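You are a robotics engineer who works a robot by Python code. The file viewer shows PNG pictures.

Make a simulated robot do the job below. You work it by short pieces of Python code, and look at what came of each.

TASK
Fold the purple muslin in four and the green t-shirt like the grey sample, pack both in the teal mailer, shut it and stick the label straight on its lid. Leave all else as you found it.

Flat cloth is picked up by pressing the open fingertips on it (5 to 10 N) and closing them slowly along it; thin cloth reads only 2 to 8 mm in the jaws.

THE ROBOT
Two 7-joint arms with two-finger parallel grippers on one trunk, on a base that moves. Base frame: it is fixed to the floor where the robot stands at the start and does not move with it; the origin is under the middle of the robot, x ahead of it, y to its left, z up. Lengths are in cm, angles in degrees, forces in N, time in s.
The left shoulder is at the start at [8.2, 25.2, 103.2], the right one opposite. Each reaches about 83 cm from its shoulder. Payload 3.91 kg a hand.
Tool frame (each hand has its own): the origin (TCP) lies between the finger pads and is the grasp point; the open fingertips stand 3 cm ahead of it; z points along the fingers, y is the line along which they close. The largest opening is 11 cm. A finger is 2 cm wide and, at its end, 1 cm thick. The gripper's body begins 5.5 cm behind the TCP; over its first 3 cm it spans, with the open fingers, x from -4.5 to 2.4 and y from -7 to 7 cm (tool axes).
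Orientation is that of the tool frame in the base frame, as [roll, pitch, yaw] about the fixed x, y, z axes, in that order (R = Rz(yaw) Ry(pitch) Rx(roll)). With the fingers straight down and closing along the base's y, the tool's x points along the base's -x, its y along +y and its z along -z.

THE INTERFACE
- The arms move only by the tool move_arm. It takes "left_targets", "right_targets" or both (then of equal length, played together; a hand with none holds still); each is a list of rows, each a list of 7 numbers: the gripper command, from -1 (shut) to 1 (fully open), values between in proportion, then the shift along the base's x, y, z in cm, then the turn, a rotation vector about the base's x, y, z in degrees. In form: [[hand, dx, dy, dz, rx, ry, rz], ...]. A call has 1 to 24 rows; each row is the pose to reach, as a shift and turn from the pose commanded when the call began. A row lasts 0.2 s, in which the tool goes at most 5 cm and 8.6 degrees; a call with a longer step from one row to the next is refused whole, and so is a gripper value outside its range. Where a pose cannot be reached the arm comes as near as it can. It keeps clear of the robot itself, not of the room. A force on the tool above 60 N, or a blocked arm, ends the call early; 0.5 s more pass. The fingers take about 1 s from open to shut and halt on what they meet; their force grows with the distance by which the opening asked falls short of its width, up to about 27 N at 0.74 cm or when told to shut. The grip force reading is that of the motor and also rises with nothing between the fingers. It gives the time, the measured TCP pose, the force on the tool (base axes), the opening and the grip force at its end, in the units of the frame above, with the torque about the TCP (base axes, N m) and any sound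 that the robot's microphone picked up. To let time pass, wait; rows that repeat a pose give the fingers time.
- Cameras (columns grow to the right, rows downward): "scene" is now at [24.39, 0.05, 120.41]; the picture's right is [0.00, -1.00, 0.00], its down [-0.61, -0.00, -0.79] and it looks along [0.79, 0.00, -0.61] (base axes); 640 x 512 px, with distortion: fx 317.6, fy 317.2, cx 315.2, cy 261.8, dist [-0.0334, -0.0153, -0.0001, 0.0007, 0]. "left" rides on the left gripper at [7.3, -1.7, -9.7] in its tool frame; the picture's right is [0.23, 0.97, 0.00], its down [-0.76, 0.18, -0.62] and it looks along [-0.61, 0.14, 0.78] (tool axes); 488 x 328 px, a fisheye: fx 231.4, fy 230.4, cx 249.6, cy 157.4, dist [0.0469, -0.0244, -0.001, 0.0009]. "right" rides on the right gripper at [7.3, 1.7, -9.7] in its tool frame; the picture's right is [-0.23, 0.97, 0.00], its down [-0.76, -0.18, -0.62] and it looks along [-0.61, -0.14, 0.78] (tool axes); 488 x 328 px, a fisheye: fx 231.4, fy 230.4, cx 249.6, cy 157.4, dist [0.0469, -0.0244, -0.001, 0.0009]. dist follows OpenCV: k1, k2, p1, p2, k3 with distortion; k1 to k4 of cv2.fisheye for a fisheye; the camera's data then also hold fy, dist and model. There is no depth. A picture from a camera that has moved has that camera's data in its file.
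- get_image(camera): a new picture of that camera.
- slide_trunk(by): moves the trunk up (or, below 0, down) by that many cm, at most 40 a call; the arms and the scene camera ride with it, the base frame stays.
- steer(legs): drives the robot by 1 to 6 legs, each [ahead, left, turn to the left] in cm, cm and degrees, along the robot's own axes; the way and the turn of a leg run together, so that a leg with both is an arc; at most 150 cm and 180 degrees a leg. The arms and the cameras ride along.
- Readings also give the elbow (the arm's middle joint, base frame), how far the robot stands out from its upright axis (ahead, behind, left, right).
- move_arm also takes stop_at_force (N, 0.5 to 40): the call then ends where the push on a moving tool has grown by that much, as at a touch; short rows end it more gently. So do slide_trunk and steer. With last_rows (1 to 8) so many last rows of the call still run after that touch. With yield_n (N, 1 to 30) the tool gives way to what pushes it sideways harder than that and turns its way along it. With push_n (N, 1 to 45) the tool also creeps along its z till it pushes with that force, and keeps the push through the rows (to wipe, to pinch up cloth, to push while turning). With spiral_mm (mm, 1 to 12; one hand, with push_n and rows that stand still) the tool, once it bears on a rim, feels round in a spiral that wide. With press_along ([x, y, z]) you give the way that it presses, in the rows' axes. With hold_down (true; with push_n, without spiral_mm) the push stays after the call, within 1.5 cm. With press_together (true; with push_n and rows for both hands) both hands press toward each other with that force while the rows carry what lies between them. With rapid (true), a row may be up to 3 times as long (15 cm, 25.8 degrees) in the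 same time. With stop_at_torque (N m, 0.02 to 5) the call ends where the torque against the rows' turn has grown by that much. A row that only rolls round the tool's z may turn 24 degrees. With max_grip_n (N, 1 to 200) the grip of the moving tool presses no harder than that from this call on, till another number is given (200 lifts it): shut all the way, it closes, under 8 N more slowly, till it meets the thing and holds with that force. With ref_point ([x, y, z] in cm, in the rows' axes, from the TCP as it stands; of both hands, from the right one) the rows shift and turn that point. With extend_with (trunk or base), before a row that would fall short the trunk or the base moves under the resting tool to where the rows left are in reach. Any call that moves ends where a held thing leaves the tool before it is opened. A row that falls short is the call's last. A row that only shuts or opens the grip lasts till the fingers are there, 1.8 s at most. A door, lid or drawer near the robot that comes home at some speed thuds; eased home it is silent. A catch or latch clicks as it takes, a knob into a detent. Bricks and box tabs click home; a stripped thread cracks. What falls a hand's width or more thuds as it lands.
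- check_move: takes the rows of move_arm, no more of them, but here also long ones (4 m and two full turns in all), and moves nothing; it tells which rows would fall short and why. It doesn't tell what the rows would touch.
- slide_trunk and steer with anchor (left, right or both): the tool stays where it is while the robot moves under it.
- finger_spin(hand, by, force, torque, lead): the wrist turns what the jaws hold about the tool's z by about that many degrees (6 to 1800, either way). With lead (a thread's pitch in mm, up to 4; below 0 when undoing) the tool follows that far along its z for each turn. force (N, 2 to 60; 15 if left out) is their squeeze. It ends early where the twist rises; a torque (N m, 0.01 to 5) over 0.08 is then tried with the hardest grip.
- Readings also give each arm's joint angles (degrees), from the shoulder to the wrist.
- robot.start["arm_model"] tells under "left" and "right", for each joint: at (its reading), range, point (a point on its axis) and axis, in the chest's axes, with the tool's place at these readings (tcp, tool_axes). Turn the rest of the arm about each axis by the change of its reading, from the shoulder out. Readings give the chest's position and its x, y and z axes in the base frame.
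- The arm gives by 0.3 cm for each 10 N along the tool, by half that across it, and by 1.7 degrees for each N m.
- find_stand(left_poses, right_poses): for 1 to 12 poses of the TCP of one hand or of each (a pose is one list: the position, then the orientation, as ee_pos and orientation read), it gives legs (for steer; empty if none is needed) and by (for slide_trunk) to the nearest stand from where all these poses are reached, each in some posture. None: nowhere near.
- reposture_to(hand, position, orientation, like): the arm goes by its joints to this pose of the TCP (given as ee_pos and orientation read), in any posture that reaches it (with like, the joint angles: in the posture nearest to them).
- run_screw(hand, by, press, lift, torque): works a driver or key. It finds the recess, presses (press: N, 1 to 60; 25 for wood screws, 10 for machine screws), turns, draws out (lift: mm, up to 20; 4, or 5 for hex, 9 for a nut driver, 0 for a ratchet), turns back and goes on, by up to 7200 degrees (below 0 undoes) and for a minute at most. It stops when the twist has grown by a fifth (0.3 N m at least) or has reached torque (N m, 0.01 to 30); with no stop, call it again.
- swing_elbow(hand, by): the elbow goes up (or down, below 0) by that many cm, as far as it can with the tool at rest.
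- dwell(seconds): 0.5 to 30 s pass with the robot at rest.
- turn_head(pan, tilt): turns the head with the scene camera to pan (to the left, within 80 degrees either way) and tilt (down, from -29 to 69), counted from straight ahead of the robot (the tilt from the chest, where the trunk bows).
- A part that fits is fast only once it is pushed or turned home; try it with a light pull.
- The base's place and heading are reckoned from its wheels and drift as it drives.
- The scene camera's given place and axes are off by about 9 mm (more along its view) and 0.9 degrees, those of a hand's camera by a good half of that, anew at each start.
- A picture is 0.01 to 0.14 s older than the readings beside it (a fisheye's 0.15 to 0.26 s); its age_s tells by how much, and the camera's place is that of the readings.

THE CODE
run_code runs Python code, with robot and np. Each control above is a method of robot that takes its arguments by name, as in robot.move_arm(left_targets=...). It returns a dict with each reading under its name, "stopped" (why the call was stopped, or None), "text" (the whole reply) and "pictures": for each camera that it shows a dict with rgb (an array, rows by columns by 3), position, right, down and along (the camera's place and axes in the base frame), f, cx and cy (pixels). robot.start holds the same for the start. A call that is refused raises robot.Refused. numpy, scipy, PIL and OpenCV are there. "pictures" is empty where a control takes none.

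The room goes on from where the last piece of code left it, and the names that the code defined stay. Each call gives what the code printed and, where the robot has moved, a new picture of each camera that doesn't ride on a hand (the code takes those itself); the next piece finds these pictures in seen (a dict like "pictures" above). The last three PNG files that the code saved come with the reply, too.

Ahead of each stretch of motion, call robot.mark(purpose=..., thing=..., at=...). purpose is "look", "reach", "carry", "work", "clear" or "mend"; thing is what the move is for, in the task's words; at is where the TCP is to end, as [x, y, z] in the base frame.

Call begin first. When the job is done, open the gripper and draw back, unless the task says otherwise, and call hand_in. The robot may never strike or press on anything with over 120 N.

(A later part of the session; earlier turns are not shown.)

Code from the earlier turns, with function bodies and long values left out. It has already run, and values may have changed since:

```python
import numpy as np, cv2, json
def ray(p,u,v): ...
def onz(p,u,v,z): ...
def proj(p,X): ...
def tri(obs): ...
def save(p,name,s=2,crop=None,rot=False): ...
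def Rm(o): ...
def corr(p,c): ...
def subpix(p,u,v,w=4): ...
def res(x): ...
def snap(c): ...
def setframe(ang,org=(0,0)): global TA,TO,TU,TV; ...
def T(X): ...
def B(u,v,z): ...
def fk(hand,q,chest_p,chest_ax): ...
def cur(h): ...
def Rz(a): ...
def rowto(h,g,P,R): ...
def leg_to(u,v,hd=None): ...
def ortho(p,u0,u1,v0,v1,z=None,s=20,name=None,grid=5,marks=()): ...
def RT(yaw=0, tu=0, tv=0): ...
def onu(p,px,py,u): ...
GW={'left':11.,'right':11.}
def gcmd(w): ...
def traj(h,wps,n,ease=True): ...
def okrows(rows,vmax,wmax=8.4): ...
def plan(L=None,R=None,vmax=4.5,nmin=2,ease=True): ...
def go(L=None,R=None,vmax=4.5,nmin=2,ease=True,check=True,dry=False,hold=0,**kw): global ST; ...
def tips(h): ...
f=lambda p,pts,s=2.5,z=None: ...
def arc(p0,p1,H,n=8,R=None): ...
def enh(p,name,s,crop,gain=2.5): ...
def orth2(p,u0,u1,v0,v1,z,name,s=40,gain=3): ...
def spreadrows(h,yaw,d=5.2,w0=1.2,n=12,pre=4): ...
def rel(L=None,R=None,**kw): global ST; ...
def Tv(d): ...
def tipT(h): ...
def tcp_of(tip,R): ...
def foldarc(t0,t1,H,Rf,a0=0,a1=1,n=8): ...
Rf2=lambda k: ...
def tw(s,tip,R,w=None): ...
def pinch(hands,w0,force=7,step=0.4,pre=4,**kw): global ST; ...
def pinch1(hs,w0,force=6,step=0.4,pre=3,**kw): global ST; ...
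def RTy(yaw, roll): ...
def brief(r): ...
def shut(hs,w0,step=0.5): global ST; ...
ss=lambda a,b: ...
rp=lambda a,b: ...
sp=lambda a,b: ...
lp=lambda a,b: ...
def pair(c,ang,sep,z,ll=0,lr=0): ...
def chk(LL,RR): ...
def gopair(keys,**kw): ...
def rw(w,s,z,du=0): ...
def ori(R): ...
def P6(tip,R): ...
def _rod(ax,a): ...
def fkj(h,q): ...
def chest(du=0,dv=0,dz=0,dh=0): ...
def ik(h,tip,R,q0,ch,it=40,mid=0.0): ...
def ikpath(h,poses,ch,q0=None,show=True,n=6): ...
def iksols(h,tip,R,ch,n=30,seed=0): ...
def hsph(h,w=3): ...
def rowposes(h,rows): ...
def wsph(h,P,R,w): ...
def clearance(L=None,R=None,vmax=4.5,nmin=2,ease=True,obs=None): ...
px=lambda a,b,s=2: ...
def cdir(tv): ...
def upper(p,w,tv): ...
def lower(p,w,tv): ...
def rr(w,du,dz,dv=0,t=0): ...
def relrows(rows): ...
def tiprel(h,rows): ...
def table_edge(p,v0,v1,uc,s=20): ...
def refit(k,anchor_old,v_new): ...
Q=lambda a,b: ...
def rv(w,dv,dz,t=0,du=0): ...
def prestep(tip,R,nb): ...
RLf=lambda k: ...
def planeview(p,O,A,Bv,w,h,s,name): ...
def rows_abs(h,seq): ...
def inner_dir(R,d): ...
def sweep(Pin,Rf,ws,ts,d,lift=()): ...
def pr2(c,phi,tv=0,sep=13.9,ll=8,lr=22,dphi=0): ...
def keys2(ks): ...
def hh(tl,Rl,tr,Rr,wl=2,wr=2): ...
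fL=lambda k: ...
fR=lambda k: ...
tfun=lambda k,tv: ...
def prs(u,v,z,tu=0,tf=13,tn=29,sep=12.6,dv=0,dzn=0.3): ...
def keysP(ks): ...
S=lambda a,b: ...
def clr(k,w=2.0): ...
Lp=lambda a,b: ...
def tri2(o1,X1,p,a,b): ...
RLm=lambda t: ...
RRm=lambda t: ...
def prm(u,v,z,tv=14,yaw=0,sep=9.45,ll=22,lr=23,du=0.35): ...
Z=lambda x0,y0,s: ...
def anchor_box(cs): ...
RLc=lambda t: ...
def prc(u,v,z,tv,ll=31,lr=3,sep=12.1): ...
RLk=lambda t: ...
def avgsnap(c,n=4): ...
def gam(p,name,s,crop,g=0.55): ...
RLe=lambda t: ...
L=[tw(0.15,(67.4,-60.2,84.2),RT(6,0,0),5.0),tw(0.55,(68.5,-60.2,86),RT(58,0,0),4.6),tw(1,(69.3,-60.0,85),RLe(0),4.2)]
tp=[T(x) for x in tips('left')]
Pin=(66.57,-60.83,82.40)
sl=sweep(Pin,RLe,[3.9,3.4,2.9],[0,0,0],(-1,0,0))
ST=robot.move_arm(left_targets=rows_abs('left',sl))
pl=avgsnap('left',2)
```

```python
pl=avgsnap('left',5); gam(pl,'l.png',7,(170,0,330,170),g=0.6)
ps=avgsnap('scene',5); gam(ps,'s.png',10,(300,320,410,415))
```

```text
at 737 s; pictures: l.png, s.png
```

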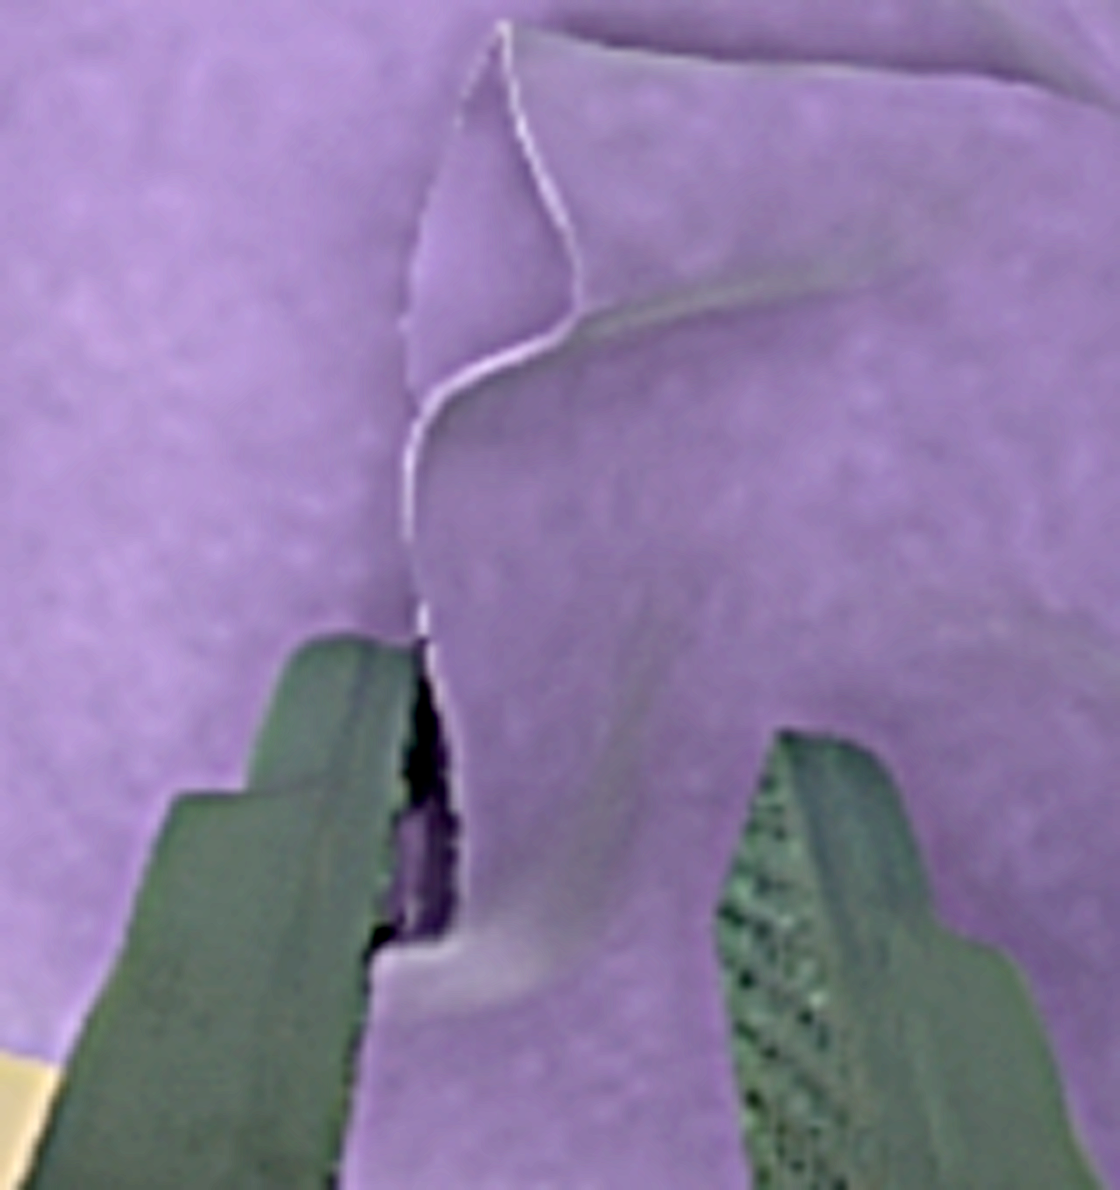

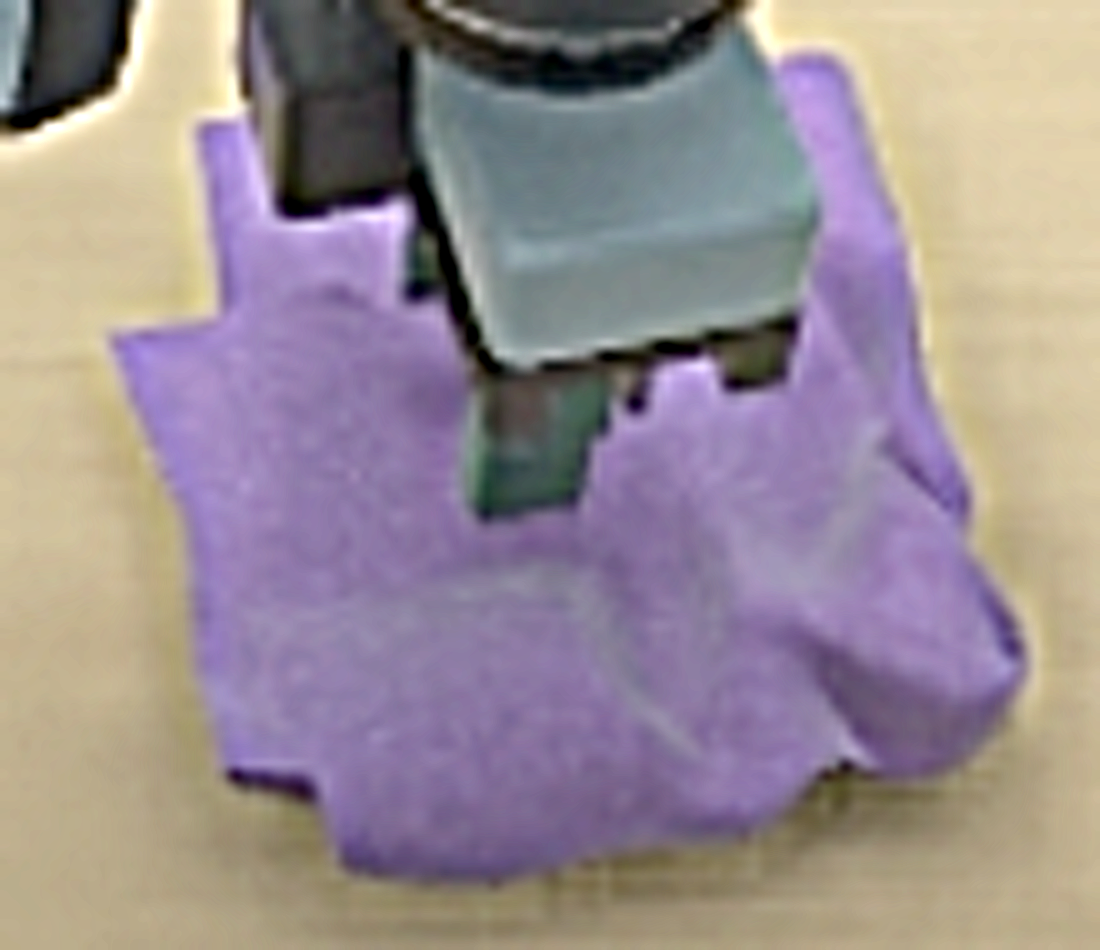

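```python
sl=sweep(Pin,RLe,[2.3,1.8,1.3,0.8,0],[0]*5,(-1,0,0))
tp_,R_,w=sl[-1]; sl+=[(tp_,R_,0),(tp_+[0,0,0.7],R_,0),(tp_+[0.1,0,1.6],R_,0),(tp_+[0.3,0,2.6],R_,0)]
ST=robot.move_arm(left_targets=rows_abs('left',sl)); GW['left']=0; brief(ST)
pl=avgsnap('left',3); gam(pl,'l.png',3.5,(110,0,450,230),g=0.7)
ps=avgsnap('scene',5); gam(ps,'s.png',10,(300,320,410,415))
```

```text
l tip [ 67.29 -60.69  84.85] ori [-179.8, -0.1, -58.9] F [ 0.38 -0.13 -0.8 ] M [ 0.03  0.05 -0.01] w 0.7 gf 21.7 q7 -1.8 elb [ 57. -32. 109.]
r tip [ 60.01 -82.    98.99] ori [167.5, -12.0, 136.7] F [-0.17 -0.79  0.  ] M [ 0.12 -0.03  0.02] w 2.04 gf 0.0 q7 -63.6 elb [  37. -111.  118.]
t 739.3 base [ 18.51 -54.64] 19.5 stopped None []
at 739 s; pictures: scene, l.png, s.png
```

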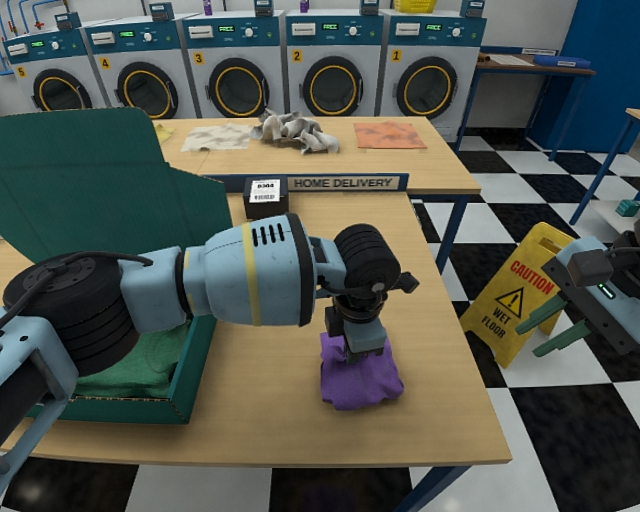

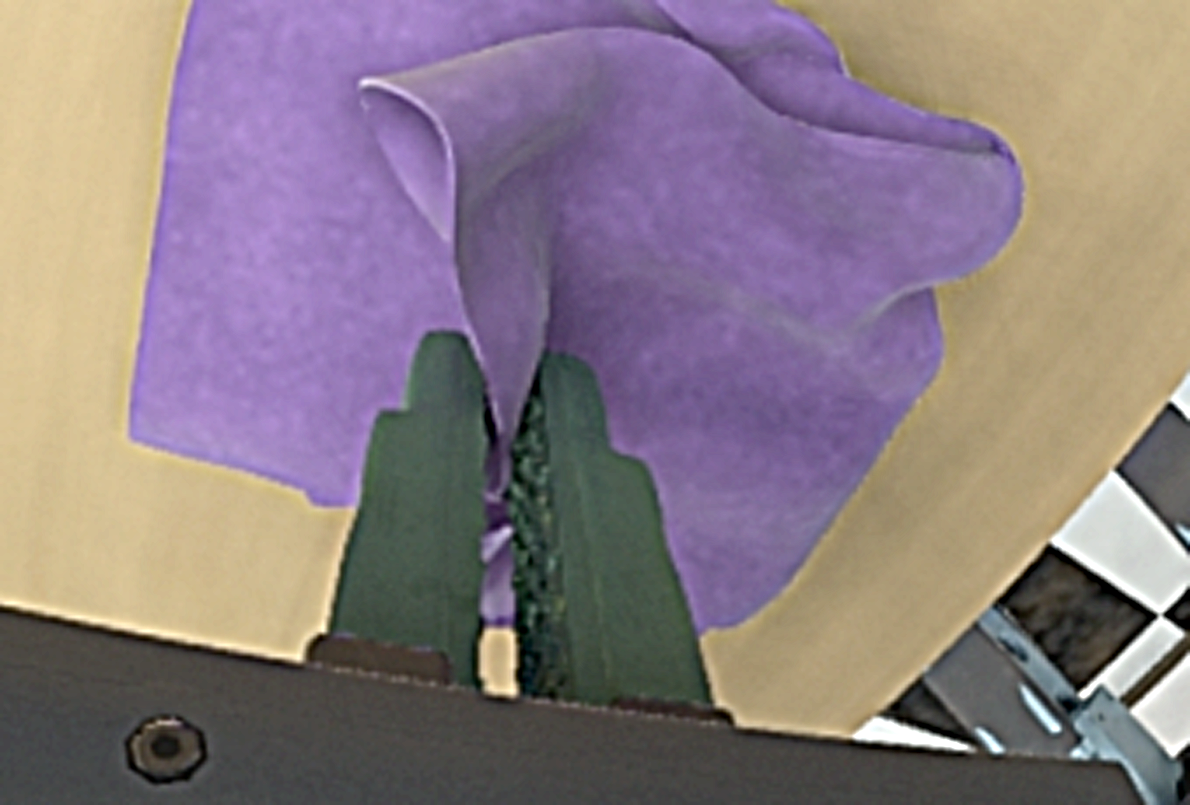

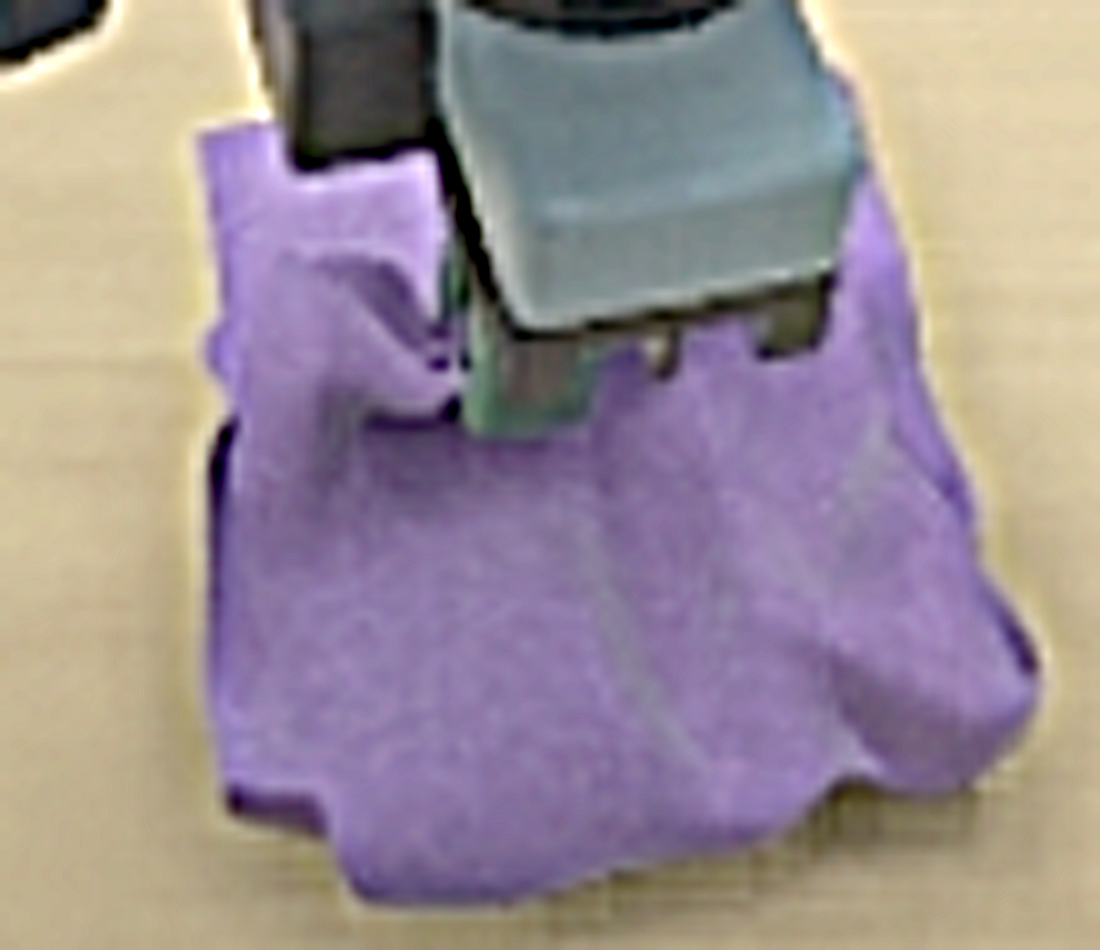

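```python
RLe2=Rz(8)@RT(90,0,0)
go([tw(0.45,(68.6,-61.1,85.6),Rz(10)@RT(90,0,0)),tw(1,(70.6,-61.7,84.6),RLe2)],None,vmax=0.8)
pl=avgsnap('left',3); orth2(pl,58,80,-71,-49,82.6,'l0.png',s=40,gain=2.5); gam(pl,'l.png',3.5,(110,0,450,230),g=0.7)
ps=avgsnap('scene',5); gam(ps,'s.png',10,(300,315,410,410))
```

```text
rows 7
l tip [ 70.59 -61.74  84.58] ori [179.9, 0.4, -62.1] F [-0.01 -0.32 -0.4 ] M [ 0.05  0.   -0.01] w 0.7 gf 22.4 q7 -12.5 elb [ 57. -34. 109.]
r tip [ 60.01 -82.    98.98] ori [167.5, -12.0, 136.7] F [-0.24 -0.98  0.1 ] M [ 0.13 -0.03  0.02] w 2.04 gf 0.0 q7 -63.6 elb [  37. -111.  118.]
t 741.2 base [ 18.51 -54.64] 19.5 stopped None []
at 741 s; pictures: scene, l0.png, l.png, s.png
```

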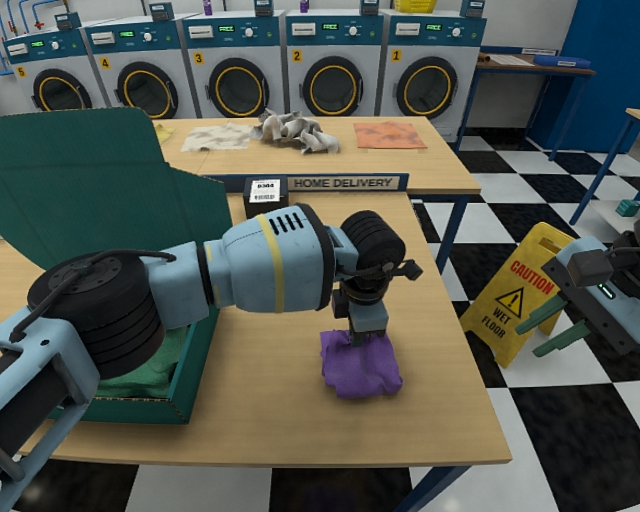

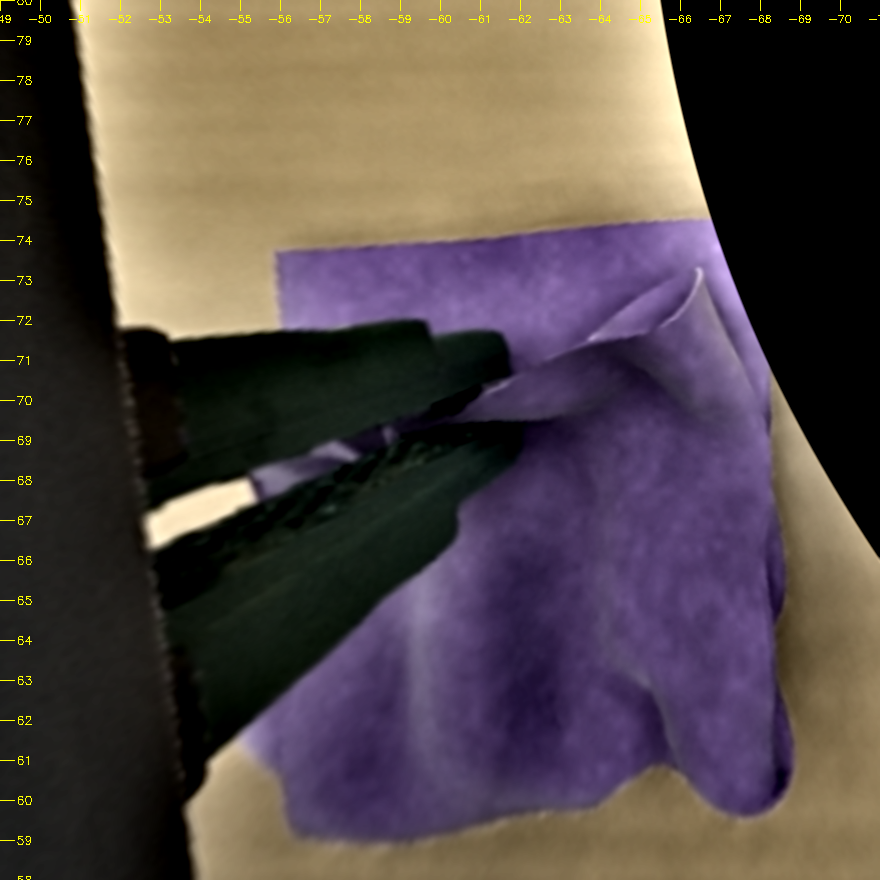

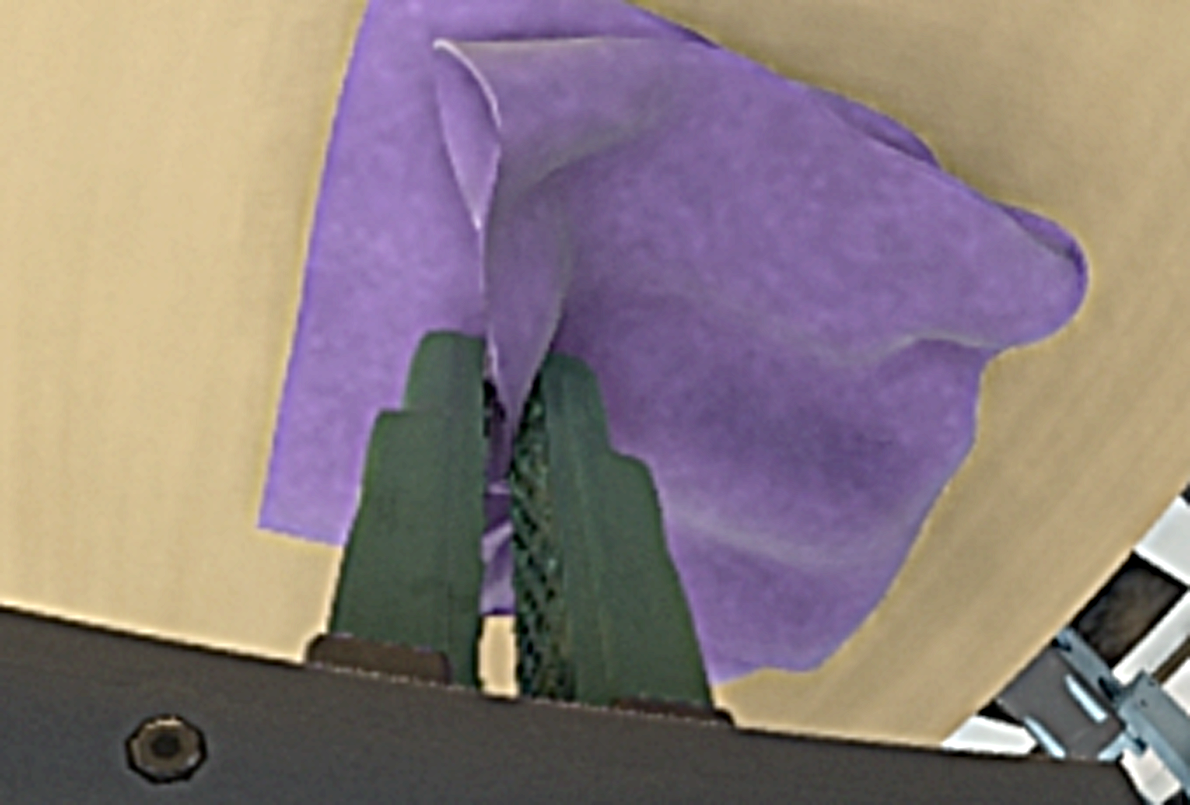

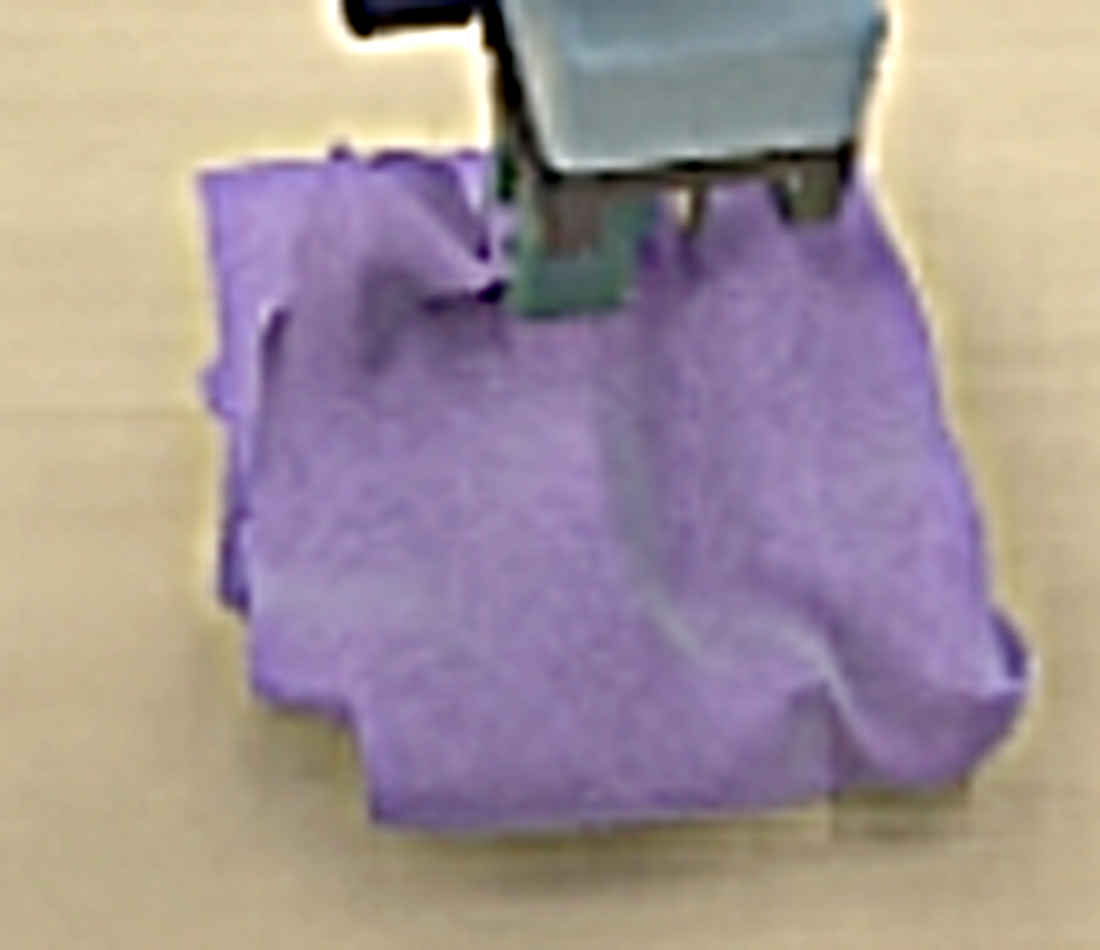

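```python
go([tw(1,(71.25,-61.7,83.15),RLe2)],None,vmax=0.8)
Lr=[(1.6,0.45,0.06,0),(2.2,1.3,0.18,0),(2.2,2.4,0.33,0.05),(2.2,3.5,0.5,0.1),(2.2,4.3,0.6,0.6),(2.2,4.3,1.2,2.5),(2.2,3,3,5),(2.2,0.5,5.5,7),(2.2,-1.5,7,8)]
rel(L=Lr)
pl=avgsnap('left',3); orth2(pl,57,79,-72,-50,82.7,'l0.png',s=40,gain=2.5); save(pl,'l.png',2)
ps=avgsnap('scene',5); gam(ps,'s.png',10,(300,315,410,410))
```

```text
rows 2
l tip [ 71.26 -61.77  83.1 ] ori [179.8, -0.1, -62.7] F [ 0.09 -0.03 -0.6 ] M [ 0.01  0.03 -0.01] w 0.7 gf 21.9 q7 -15.0 elb [ 57. -35. 109.]
r tip [ 60.01 -82.    98.98] ori [167.5, -12.0, 136.7] F [-0.24 -0.98  0.1 ] M [ 0.14 -0.04  0.02] w 2.04 gf 0.1 q7 -63.6 elb [  37. -111.  118.]
t 742.0 base [ 18.51 -54.64] 19.5 stopped None []
l tip [ 69.79 -54.73  91.19] ori [-179.9, -0.2, -62.8] F [ 0.28 -0.42 -0.7 ] M [ 0.05  0.03 -0.01] w 2.22 gf 0.1 q7 -9.9 elb [ 58. -26. 113.]
r tip [ 60.01 -82.01  98.97] ori [167.5, -12.0, 136.7] F [-0.23 -0.66  0.4 ] M [ 0.08 -0.03  0.01] w 2.04 gf 0.2 q7 -63.6 elb [  37. -111.  118.]
t 744.3 base [ 18.51 -54.64] 19.5 stopped None []
at 744 s; pictures: scene, l0.png, l.png, s.png
```

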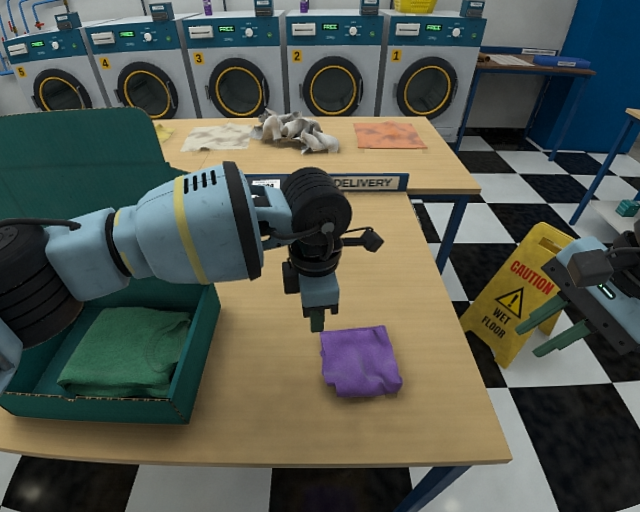

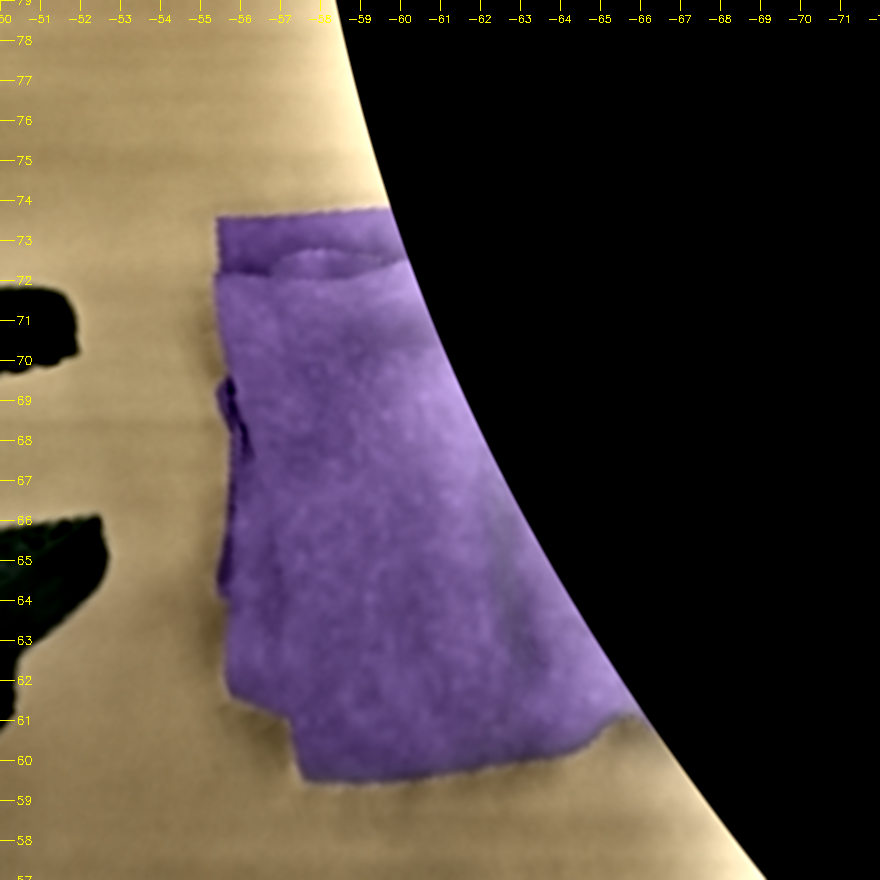

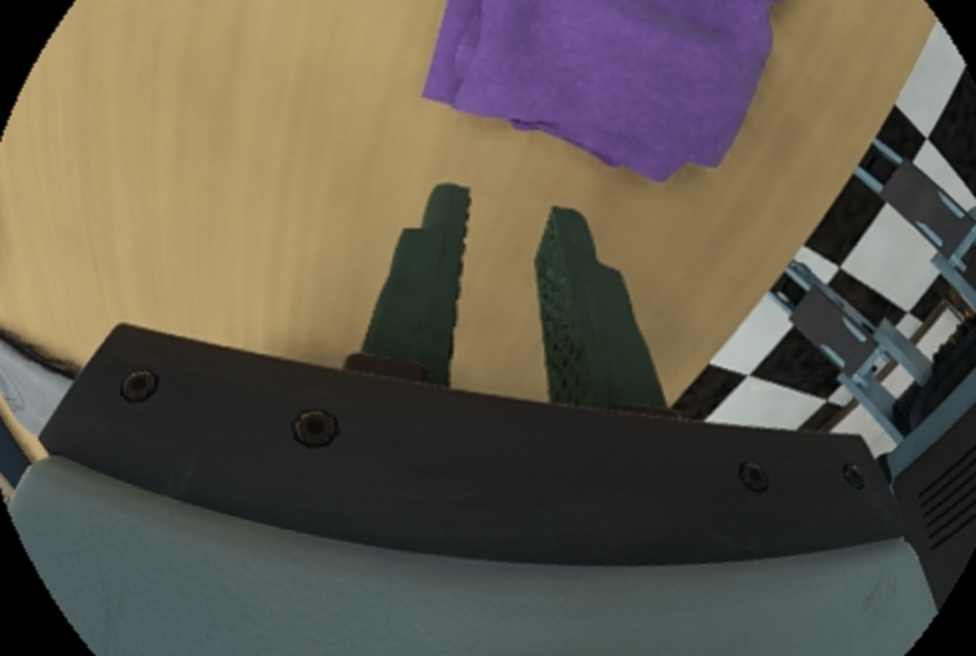

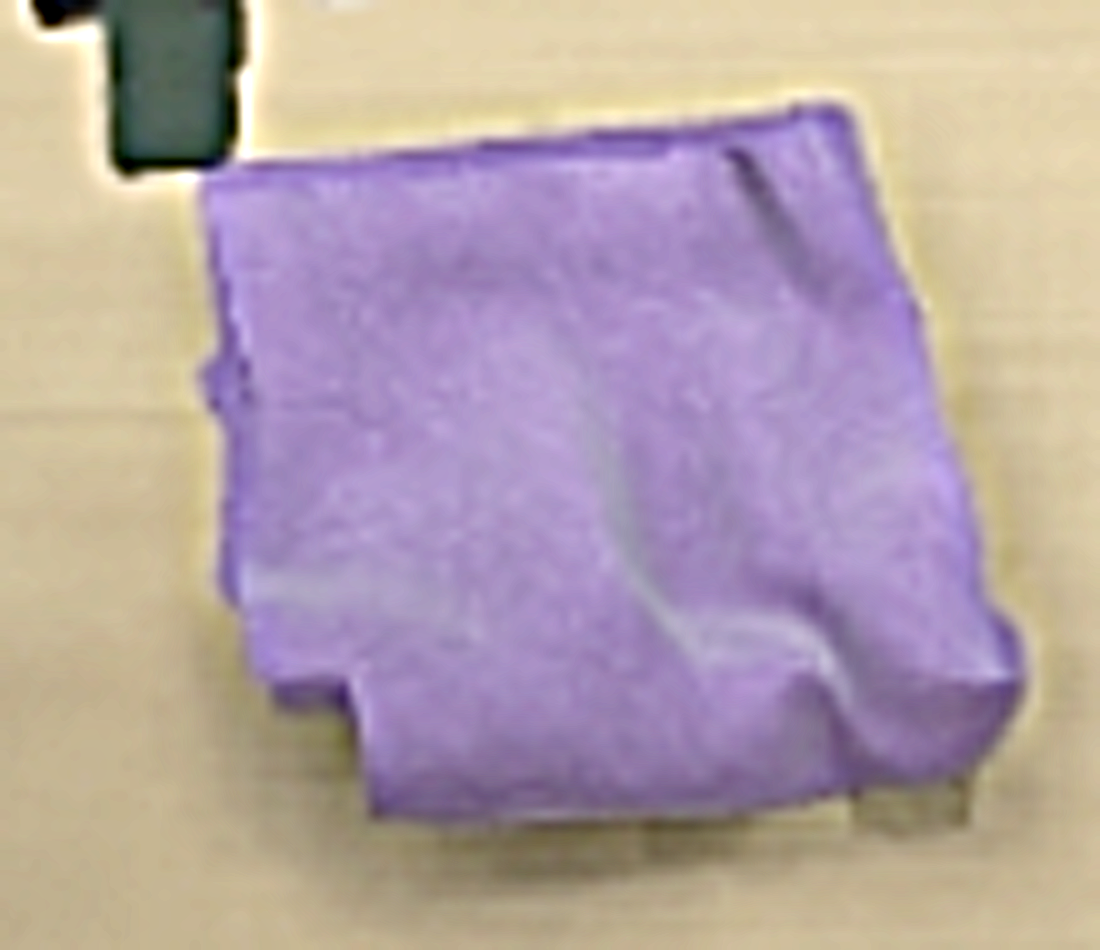

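```python
pl=avgsnap('left',8); gam(pl,'l.png',7,(200,0,400,105),g=0.6)
ps=avgsnap('scene',8); orth2(ps,56,79,-73,-50,82.8,'o.png',s=38,gain=2.5)
```

```text
at 744 s; pictures: l.png, o.png
```

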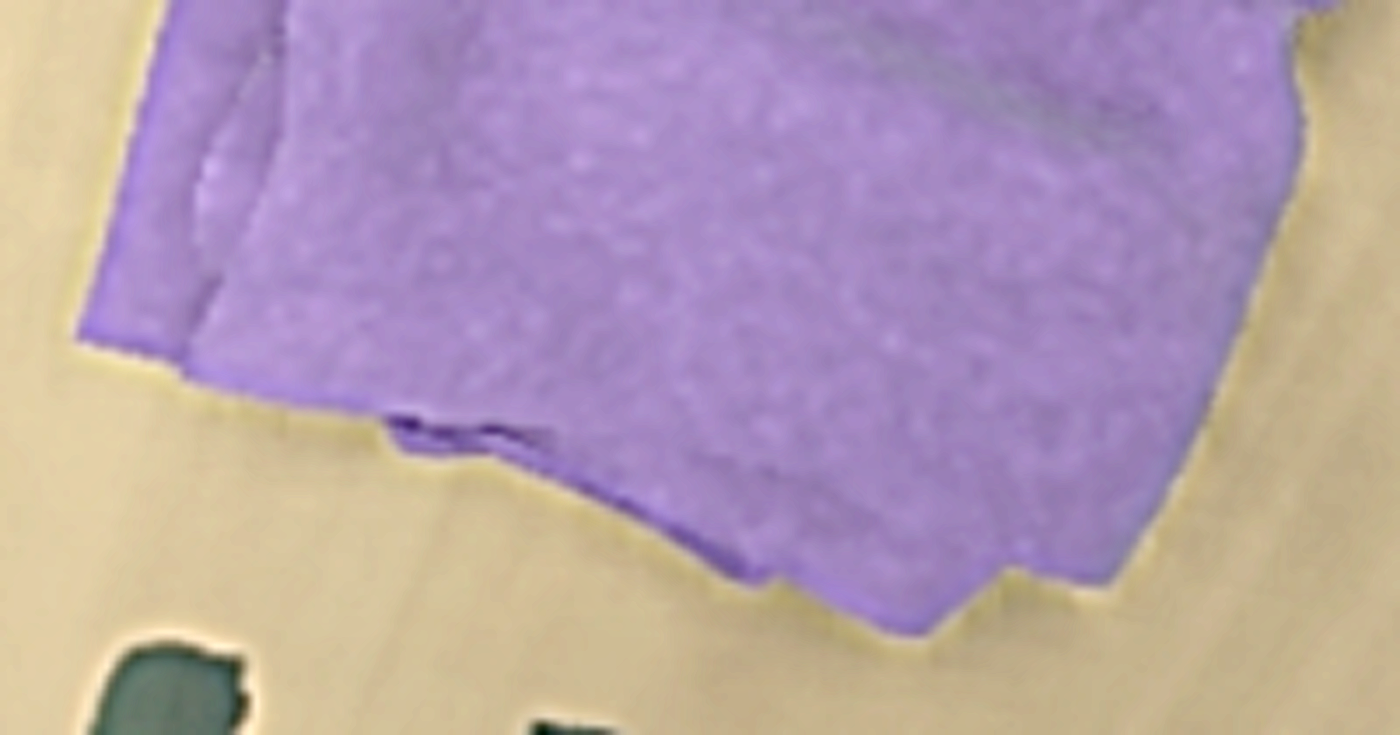

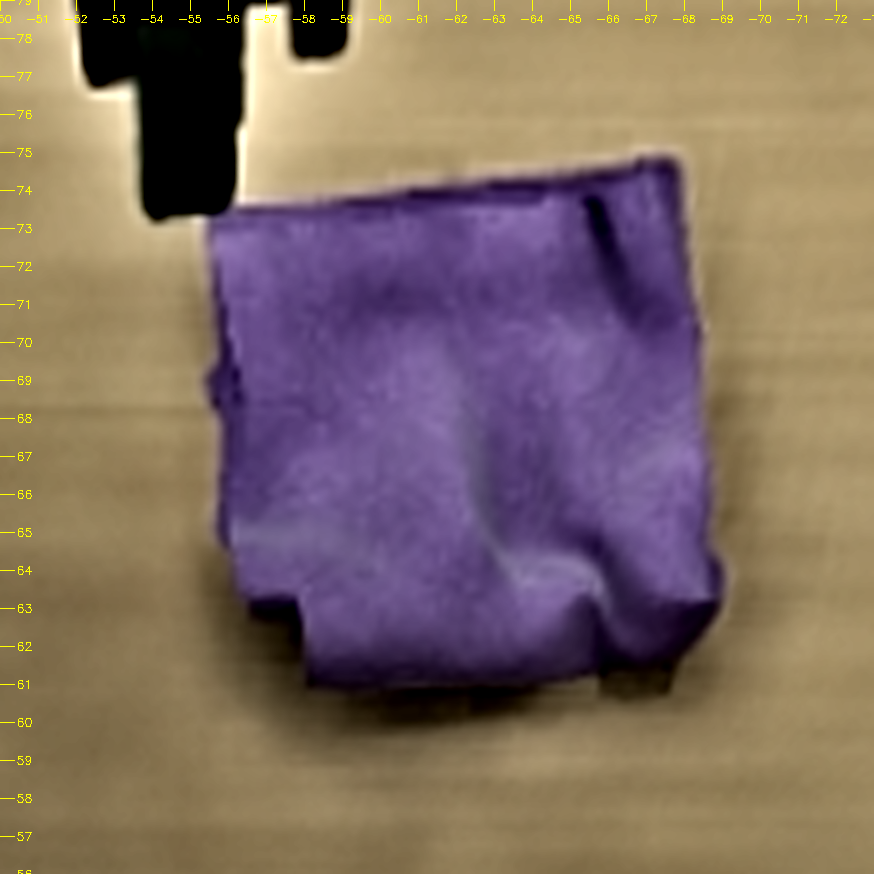

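```python
RRk=lambda t:Rz(5)@RT(0,t,0)
L=[tw(1,(60,-32,103),RT(40,0,10),3.0)]
R=[tw(0.6,(66,-73,92),RT(-18,8,2),4.0),tw(1,(68.4,-67.8,86),RRk(2.6),4.6)]
clearance(L,R)
robot.mark(purpose='reach',thing='purple muslin',at=list(map(float,B(68.4,-67.8,85.3))))
go(L,R)
pr=avgsnap('right',3); orth2(pr,57,79,-77,-55,82.5,'r.png',s=40,gain=2.5)
```

```text
n 14 hand-hand [17. 17. 16. 15. 15. 15. 16. 18. 20. 22. 24. 25. 26. 26.] {}
rows 14
l tip [ 59.96 -31.97 102.95] ori [-173.7, 7.5, -119.6] F [-0.26 -0.12 -0.5 ] M [ 0.02 -0.03  0.  ] w 2.81 gf 0.0 q7 -66.1 elb [ 46.  -4. 118.]
r tip [ 68.4  -67.73  86.01] ori [177.2, 0.3, -155.4] F [-0.17 -0.47  0.1 ] M [ 0.06 -0.03  0.02] w 4.44 gf 0.1 q7 -117.9 elb [ 54. -95. 115.]
t 747.6 base [ 18.51 -54.64] 19.5 stopped None []
at 748 s; pictures: scene, r.png
```

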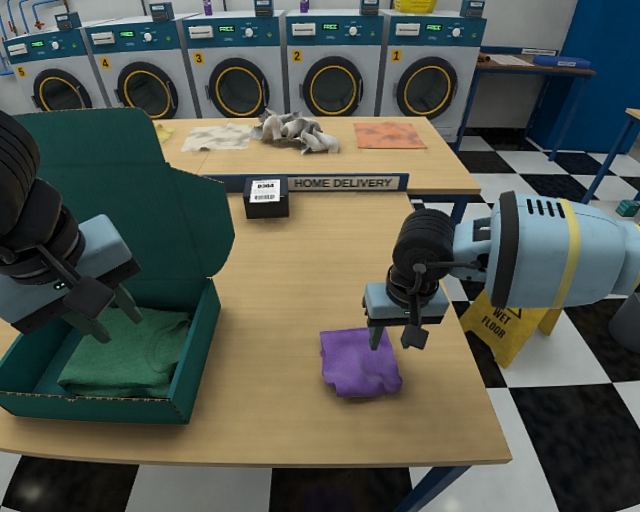

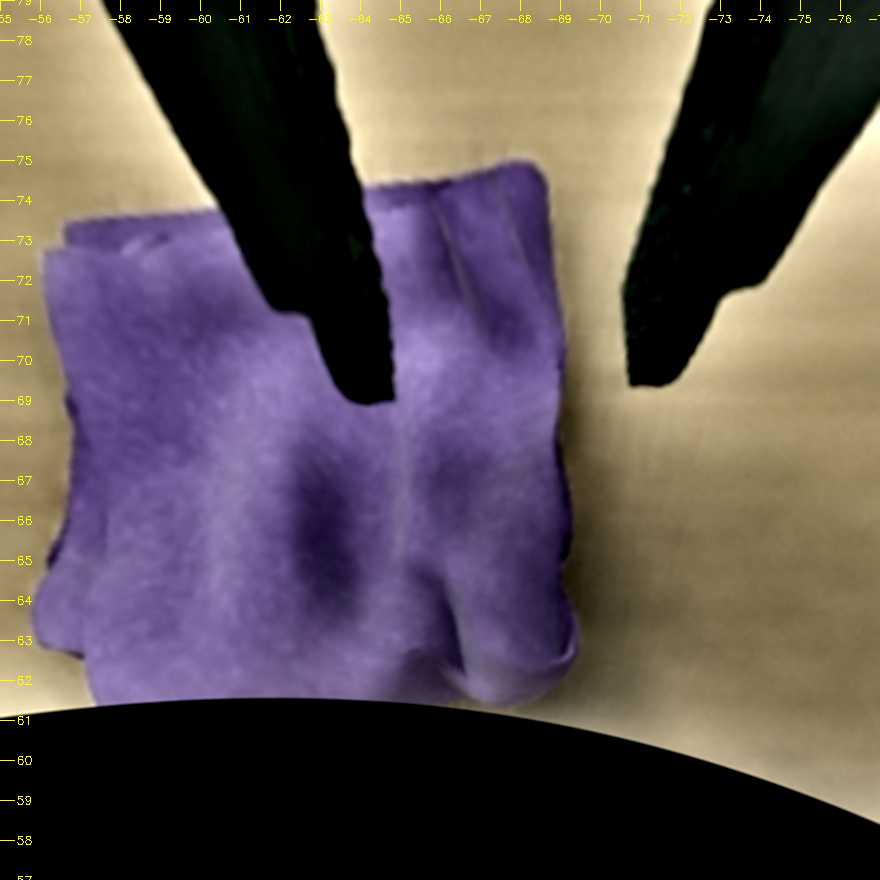

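```python
RRk=lambda t:Rz(4)@RT(0,t,0)
go(None,[tw(1,(68.6,-67.7,82.5),RRk(2.6),4.44)],vmax=1.4)
rel(R=[(4.44,0,0,0)]*5,push_n=4.5,press_along=[0,0,-1])
tp=np.array([T(x) for x in tips('right')]); print(tp.round(2))
pr=avgsnap('right',2); save(pr,'r.png',2)
```

```text
rows 4
l tip [ 59.99 -32.01 102.93] ori [-173.7, 7.5, -119.5] F [ 0.03 -0.22 -0.7 ] M [ 0.04 -0.   -0.01] w 2.81 gf 0.0 q7 -66.1 elb [ 46.  -4. 118.]
r tip [ 68.63 -67.76  82.51] ori [177.6, 0.1, -156.3] F [-0.64 -0.3   0.  ] M [ 0.05 -0.09  0.01] w 4.44 gf 0.0 q7 -117.3 elb [ 55. -95. 113.]
t 748.9 base [ 18.51 -54.64] 19.5 stopped None []
l tip [ 59.94 -32.   102.94] ori [-173.7, 7.5, -119.5] F [-0.01 -0.32 -0.5 ] M [ 0.05 -0.01  0.  ] w 2.81 gf 0.1 q7 -66.1 elb [ 46.  -4. 118.]
r tip [ 68.62 -67.73  82.06] ori [177.8, 0.2, -156.3] F [-0.75 -0.9   6.8 ] M [-0.16 -0.01  0.01] w 4.44 gf 0.6 q7 -117.3 elb [ 55. -94. 113.]
t 750.1 base [ 18.51 -54.64] 19.5 stopped None []
[[ 67.78 -70.02  81.97]
 [ 69.78 -69.87  81.98]
 [ 67.46 -65.59  82.14]
 [ 69.46 -65.45  82.15]]
at 750 s; pictures: scene, r.png
```

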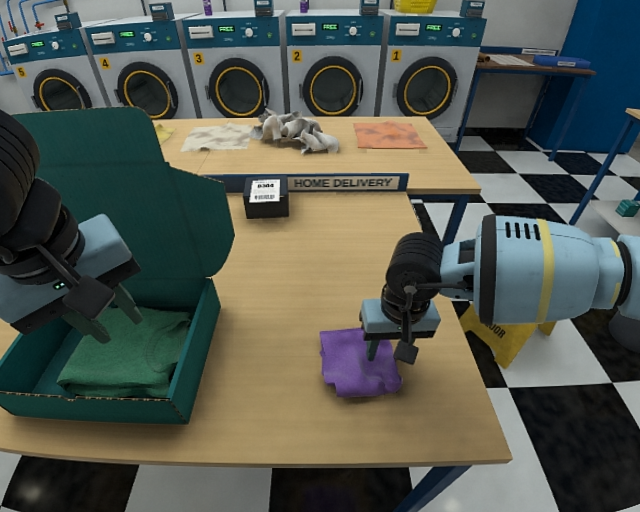

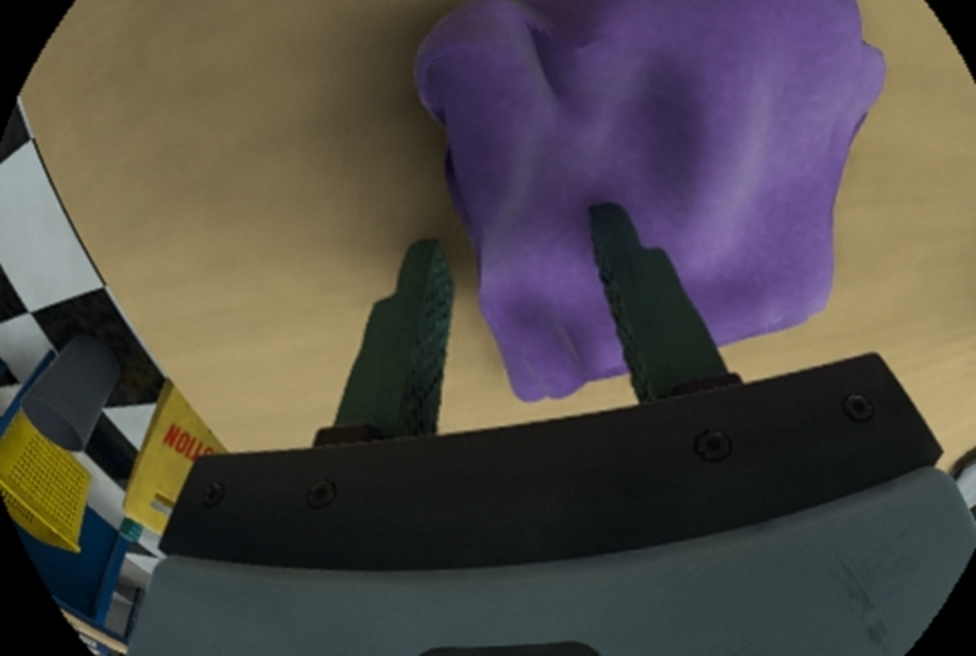

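```python
rel(R=[(4.44,0,0,0,(-1,0,0)),(4.44,0,0.02,0,(-2,0,0))]+[(4.44,0,0.05,0,(-2.2,0,0))]*3,push_n=4.5,press_along=[0,0,-1])
tp=np.array([T(x) for x in tips('right')]); print(tp.round(2))
pr=avgsnap('right',2); save(pr,'r.png',2)
```

```text
l tip [ 59.96 -32.01 102.93] ori [-173.7, 7.5, -119.5] F [ 0.16 -0.16 -0.6 ] M [ 0.03  0.01 -0.01] w 2.81 gf 0.1 q7 -66.1 elb [ 46.  -4. 118.]
r tip [ 68.65 -67.71  82.09] ori [179.4, 0.1, -156.1] F [-0.91 -1.06  4.2 ] M [ 0.12 -0.01  0.04] w 4.44 gf 0.0 q7 -116.6 elb [ 55. -94. 113.]
t 751.3 base [ 18.51 -54.64] 19.5 stopped None []
[[ 67.82 -70.    82.07]
 [ 69.81 -69.85  82.07]
 [ 67.48 -65.57  82.11]
 [ 69.48 -65.42  82.12]]
at 752 s; pictures: scene, r.png
```

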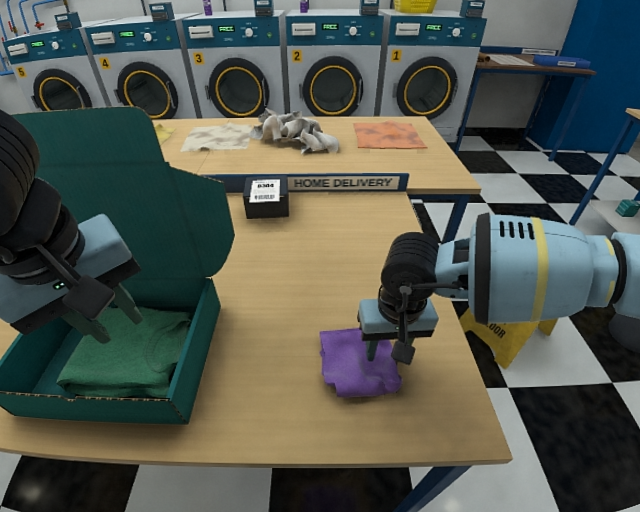

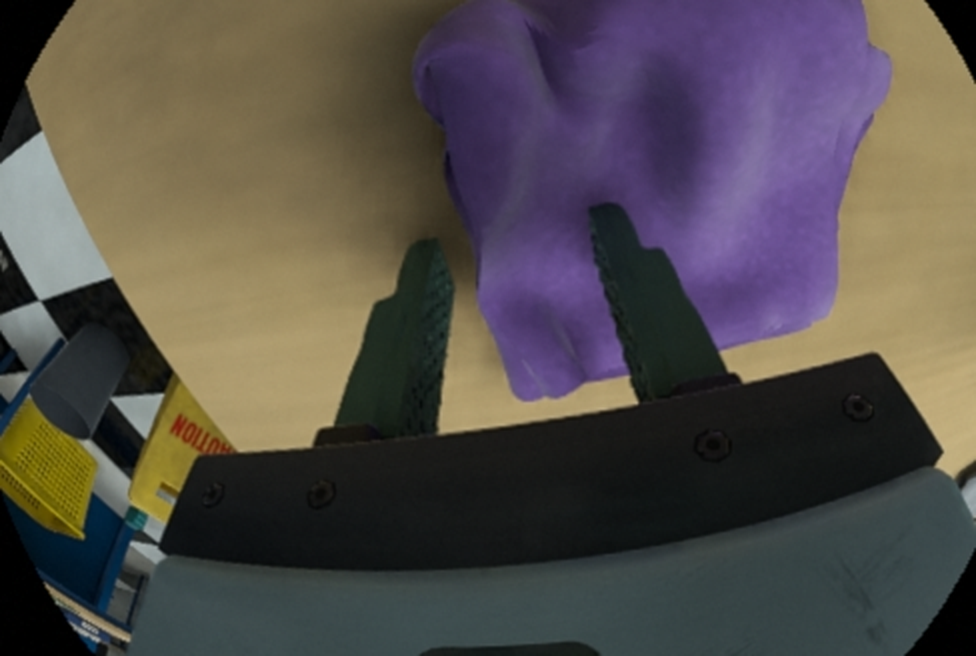

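```python
ws=[3.95,3.45,2.95,2.45,1.95,1.45,0.95,0]
ts=[np.degrees(np.arcsin(0.33/(max(w,1.1)+1)))-2.6 for w in ws]; print(np.round(ts,1))
sl=sweep((68.48,-65.5,82.02),RRk,ws,ts,(0,1,0))
tp_,R_,w=sl[-1]; sl+=[(tp_,R_,0),(tp_+[0,0.1,0.8],R_,0),(tp_+[0,0.3,2.2],R_,0),(tp_+[0,0.8,4.2],R_,0)]
a=dict(right_targets=rows_abs('right',sl))
t=robot.check_move(**a)['text']; print(t)
if 'every' in t:
    ST=robot.move_arm(**a); GW['right']=0; brief(ST)
pr=avgsnap('right',2); save(pr,'r.png',2)
ps=avgsnap('scene',5); gam(ps,'s.png',10,(300,315,410,410))
```

```text
[1.2 1.7 2.2 2.9 3.8 5.1 6.4 6.4]
every row is in reach
l tip [ 59.99 -31.99 102.93] ori [-173.7, 7.5, -119.5] F [ 0.03 -0.22 -0.5 ] M [ 0.03 -0.    0.  ] w 2.81 gf 0.1 q7 -66.1 elb [ 46.  -4. 118.]
r tip [ 68.57 -66.19  82.16] ori [173.8, 0.2, -156.7] F [-0.58 -0.75  1.5 ] M [ 0.06 -0.06  0.  ] w 0.89 gf 1.8 q7 -117.5 elb [ 54. -95. 112.]
t 754.5 base [ 18.51 -54.64] 19.5 stopped stopped in row 7 (right hand): the held thing left the tool; the commanded pose is now the measured one ['stopped in row 7 (right hand): the held thing left the tool; the commanded pose is now the measured one']
at 755 s; pictures: scene, r.png, s.png
```

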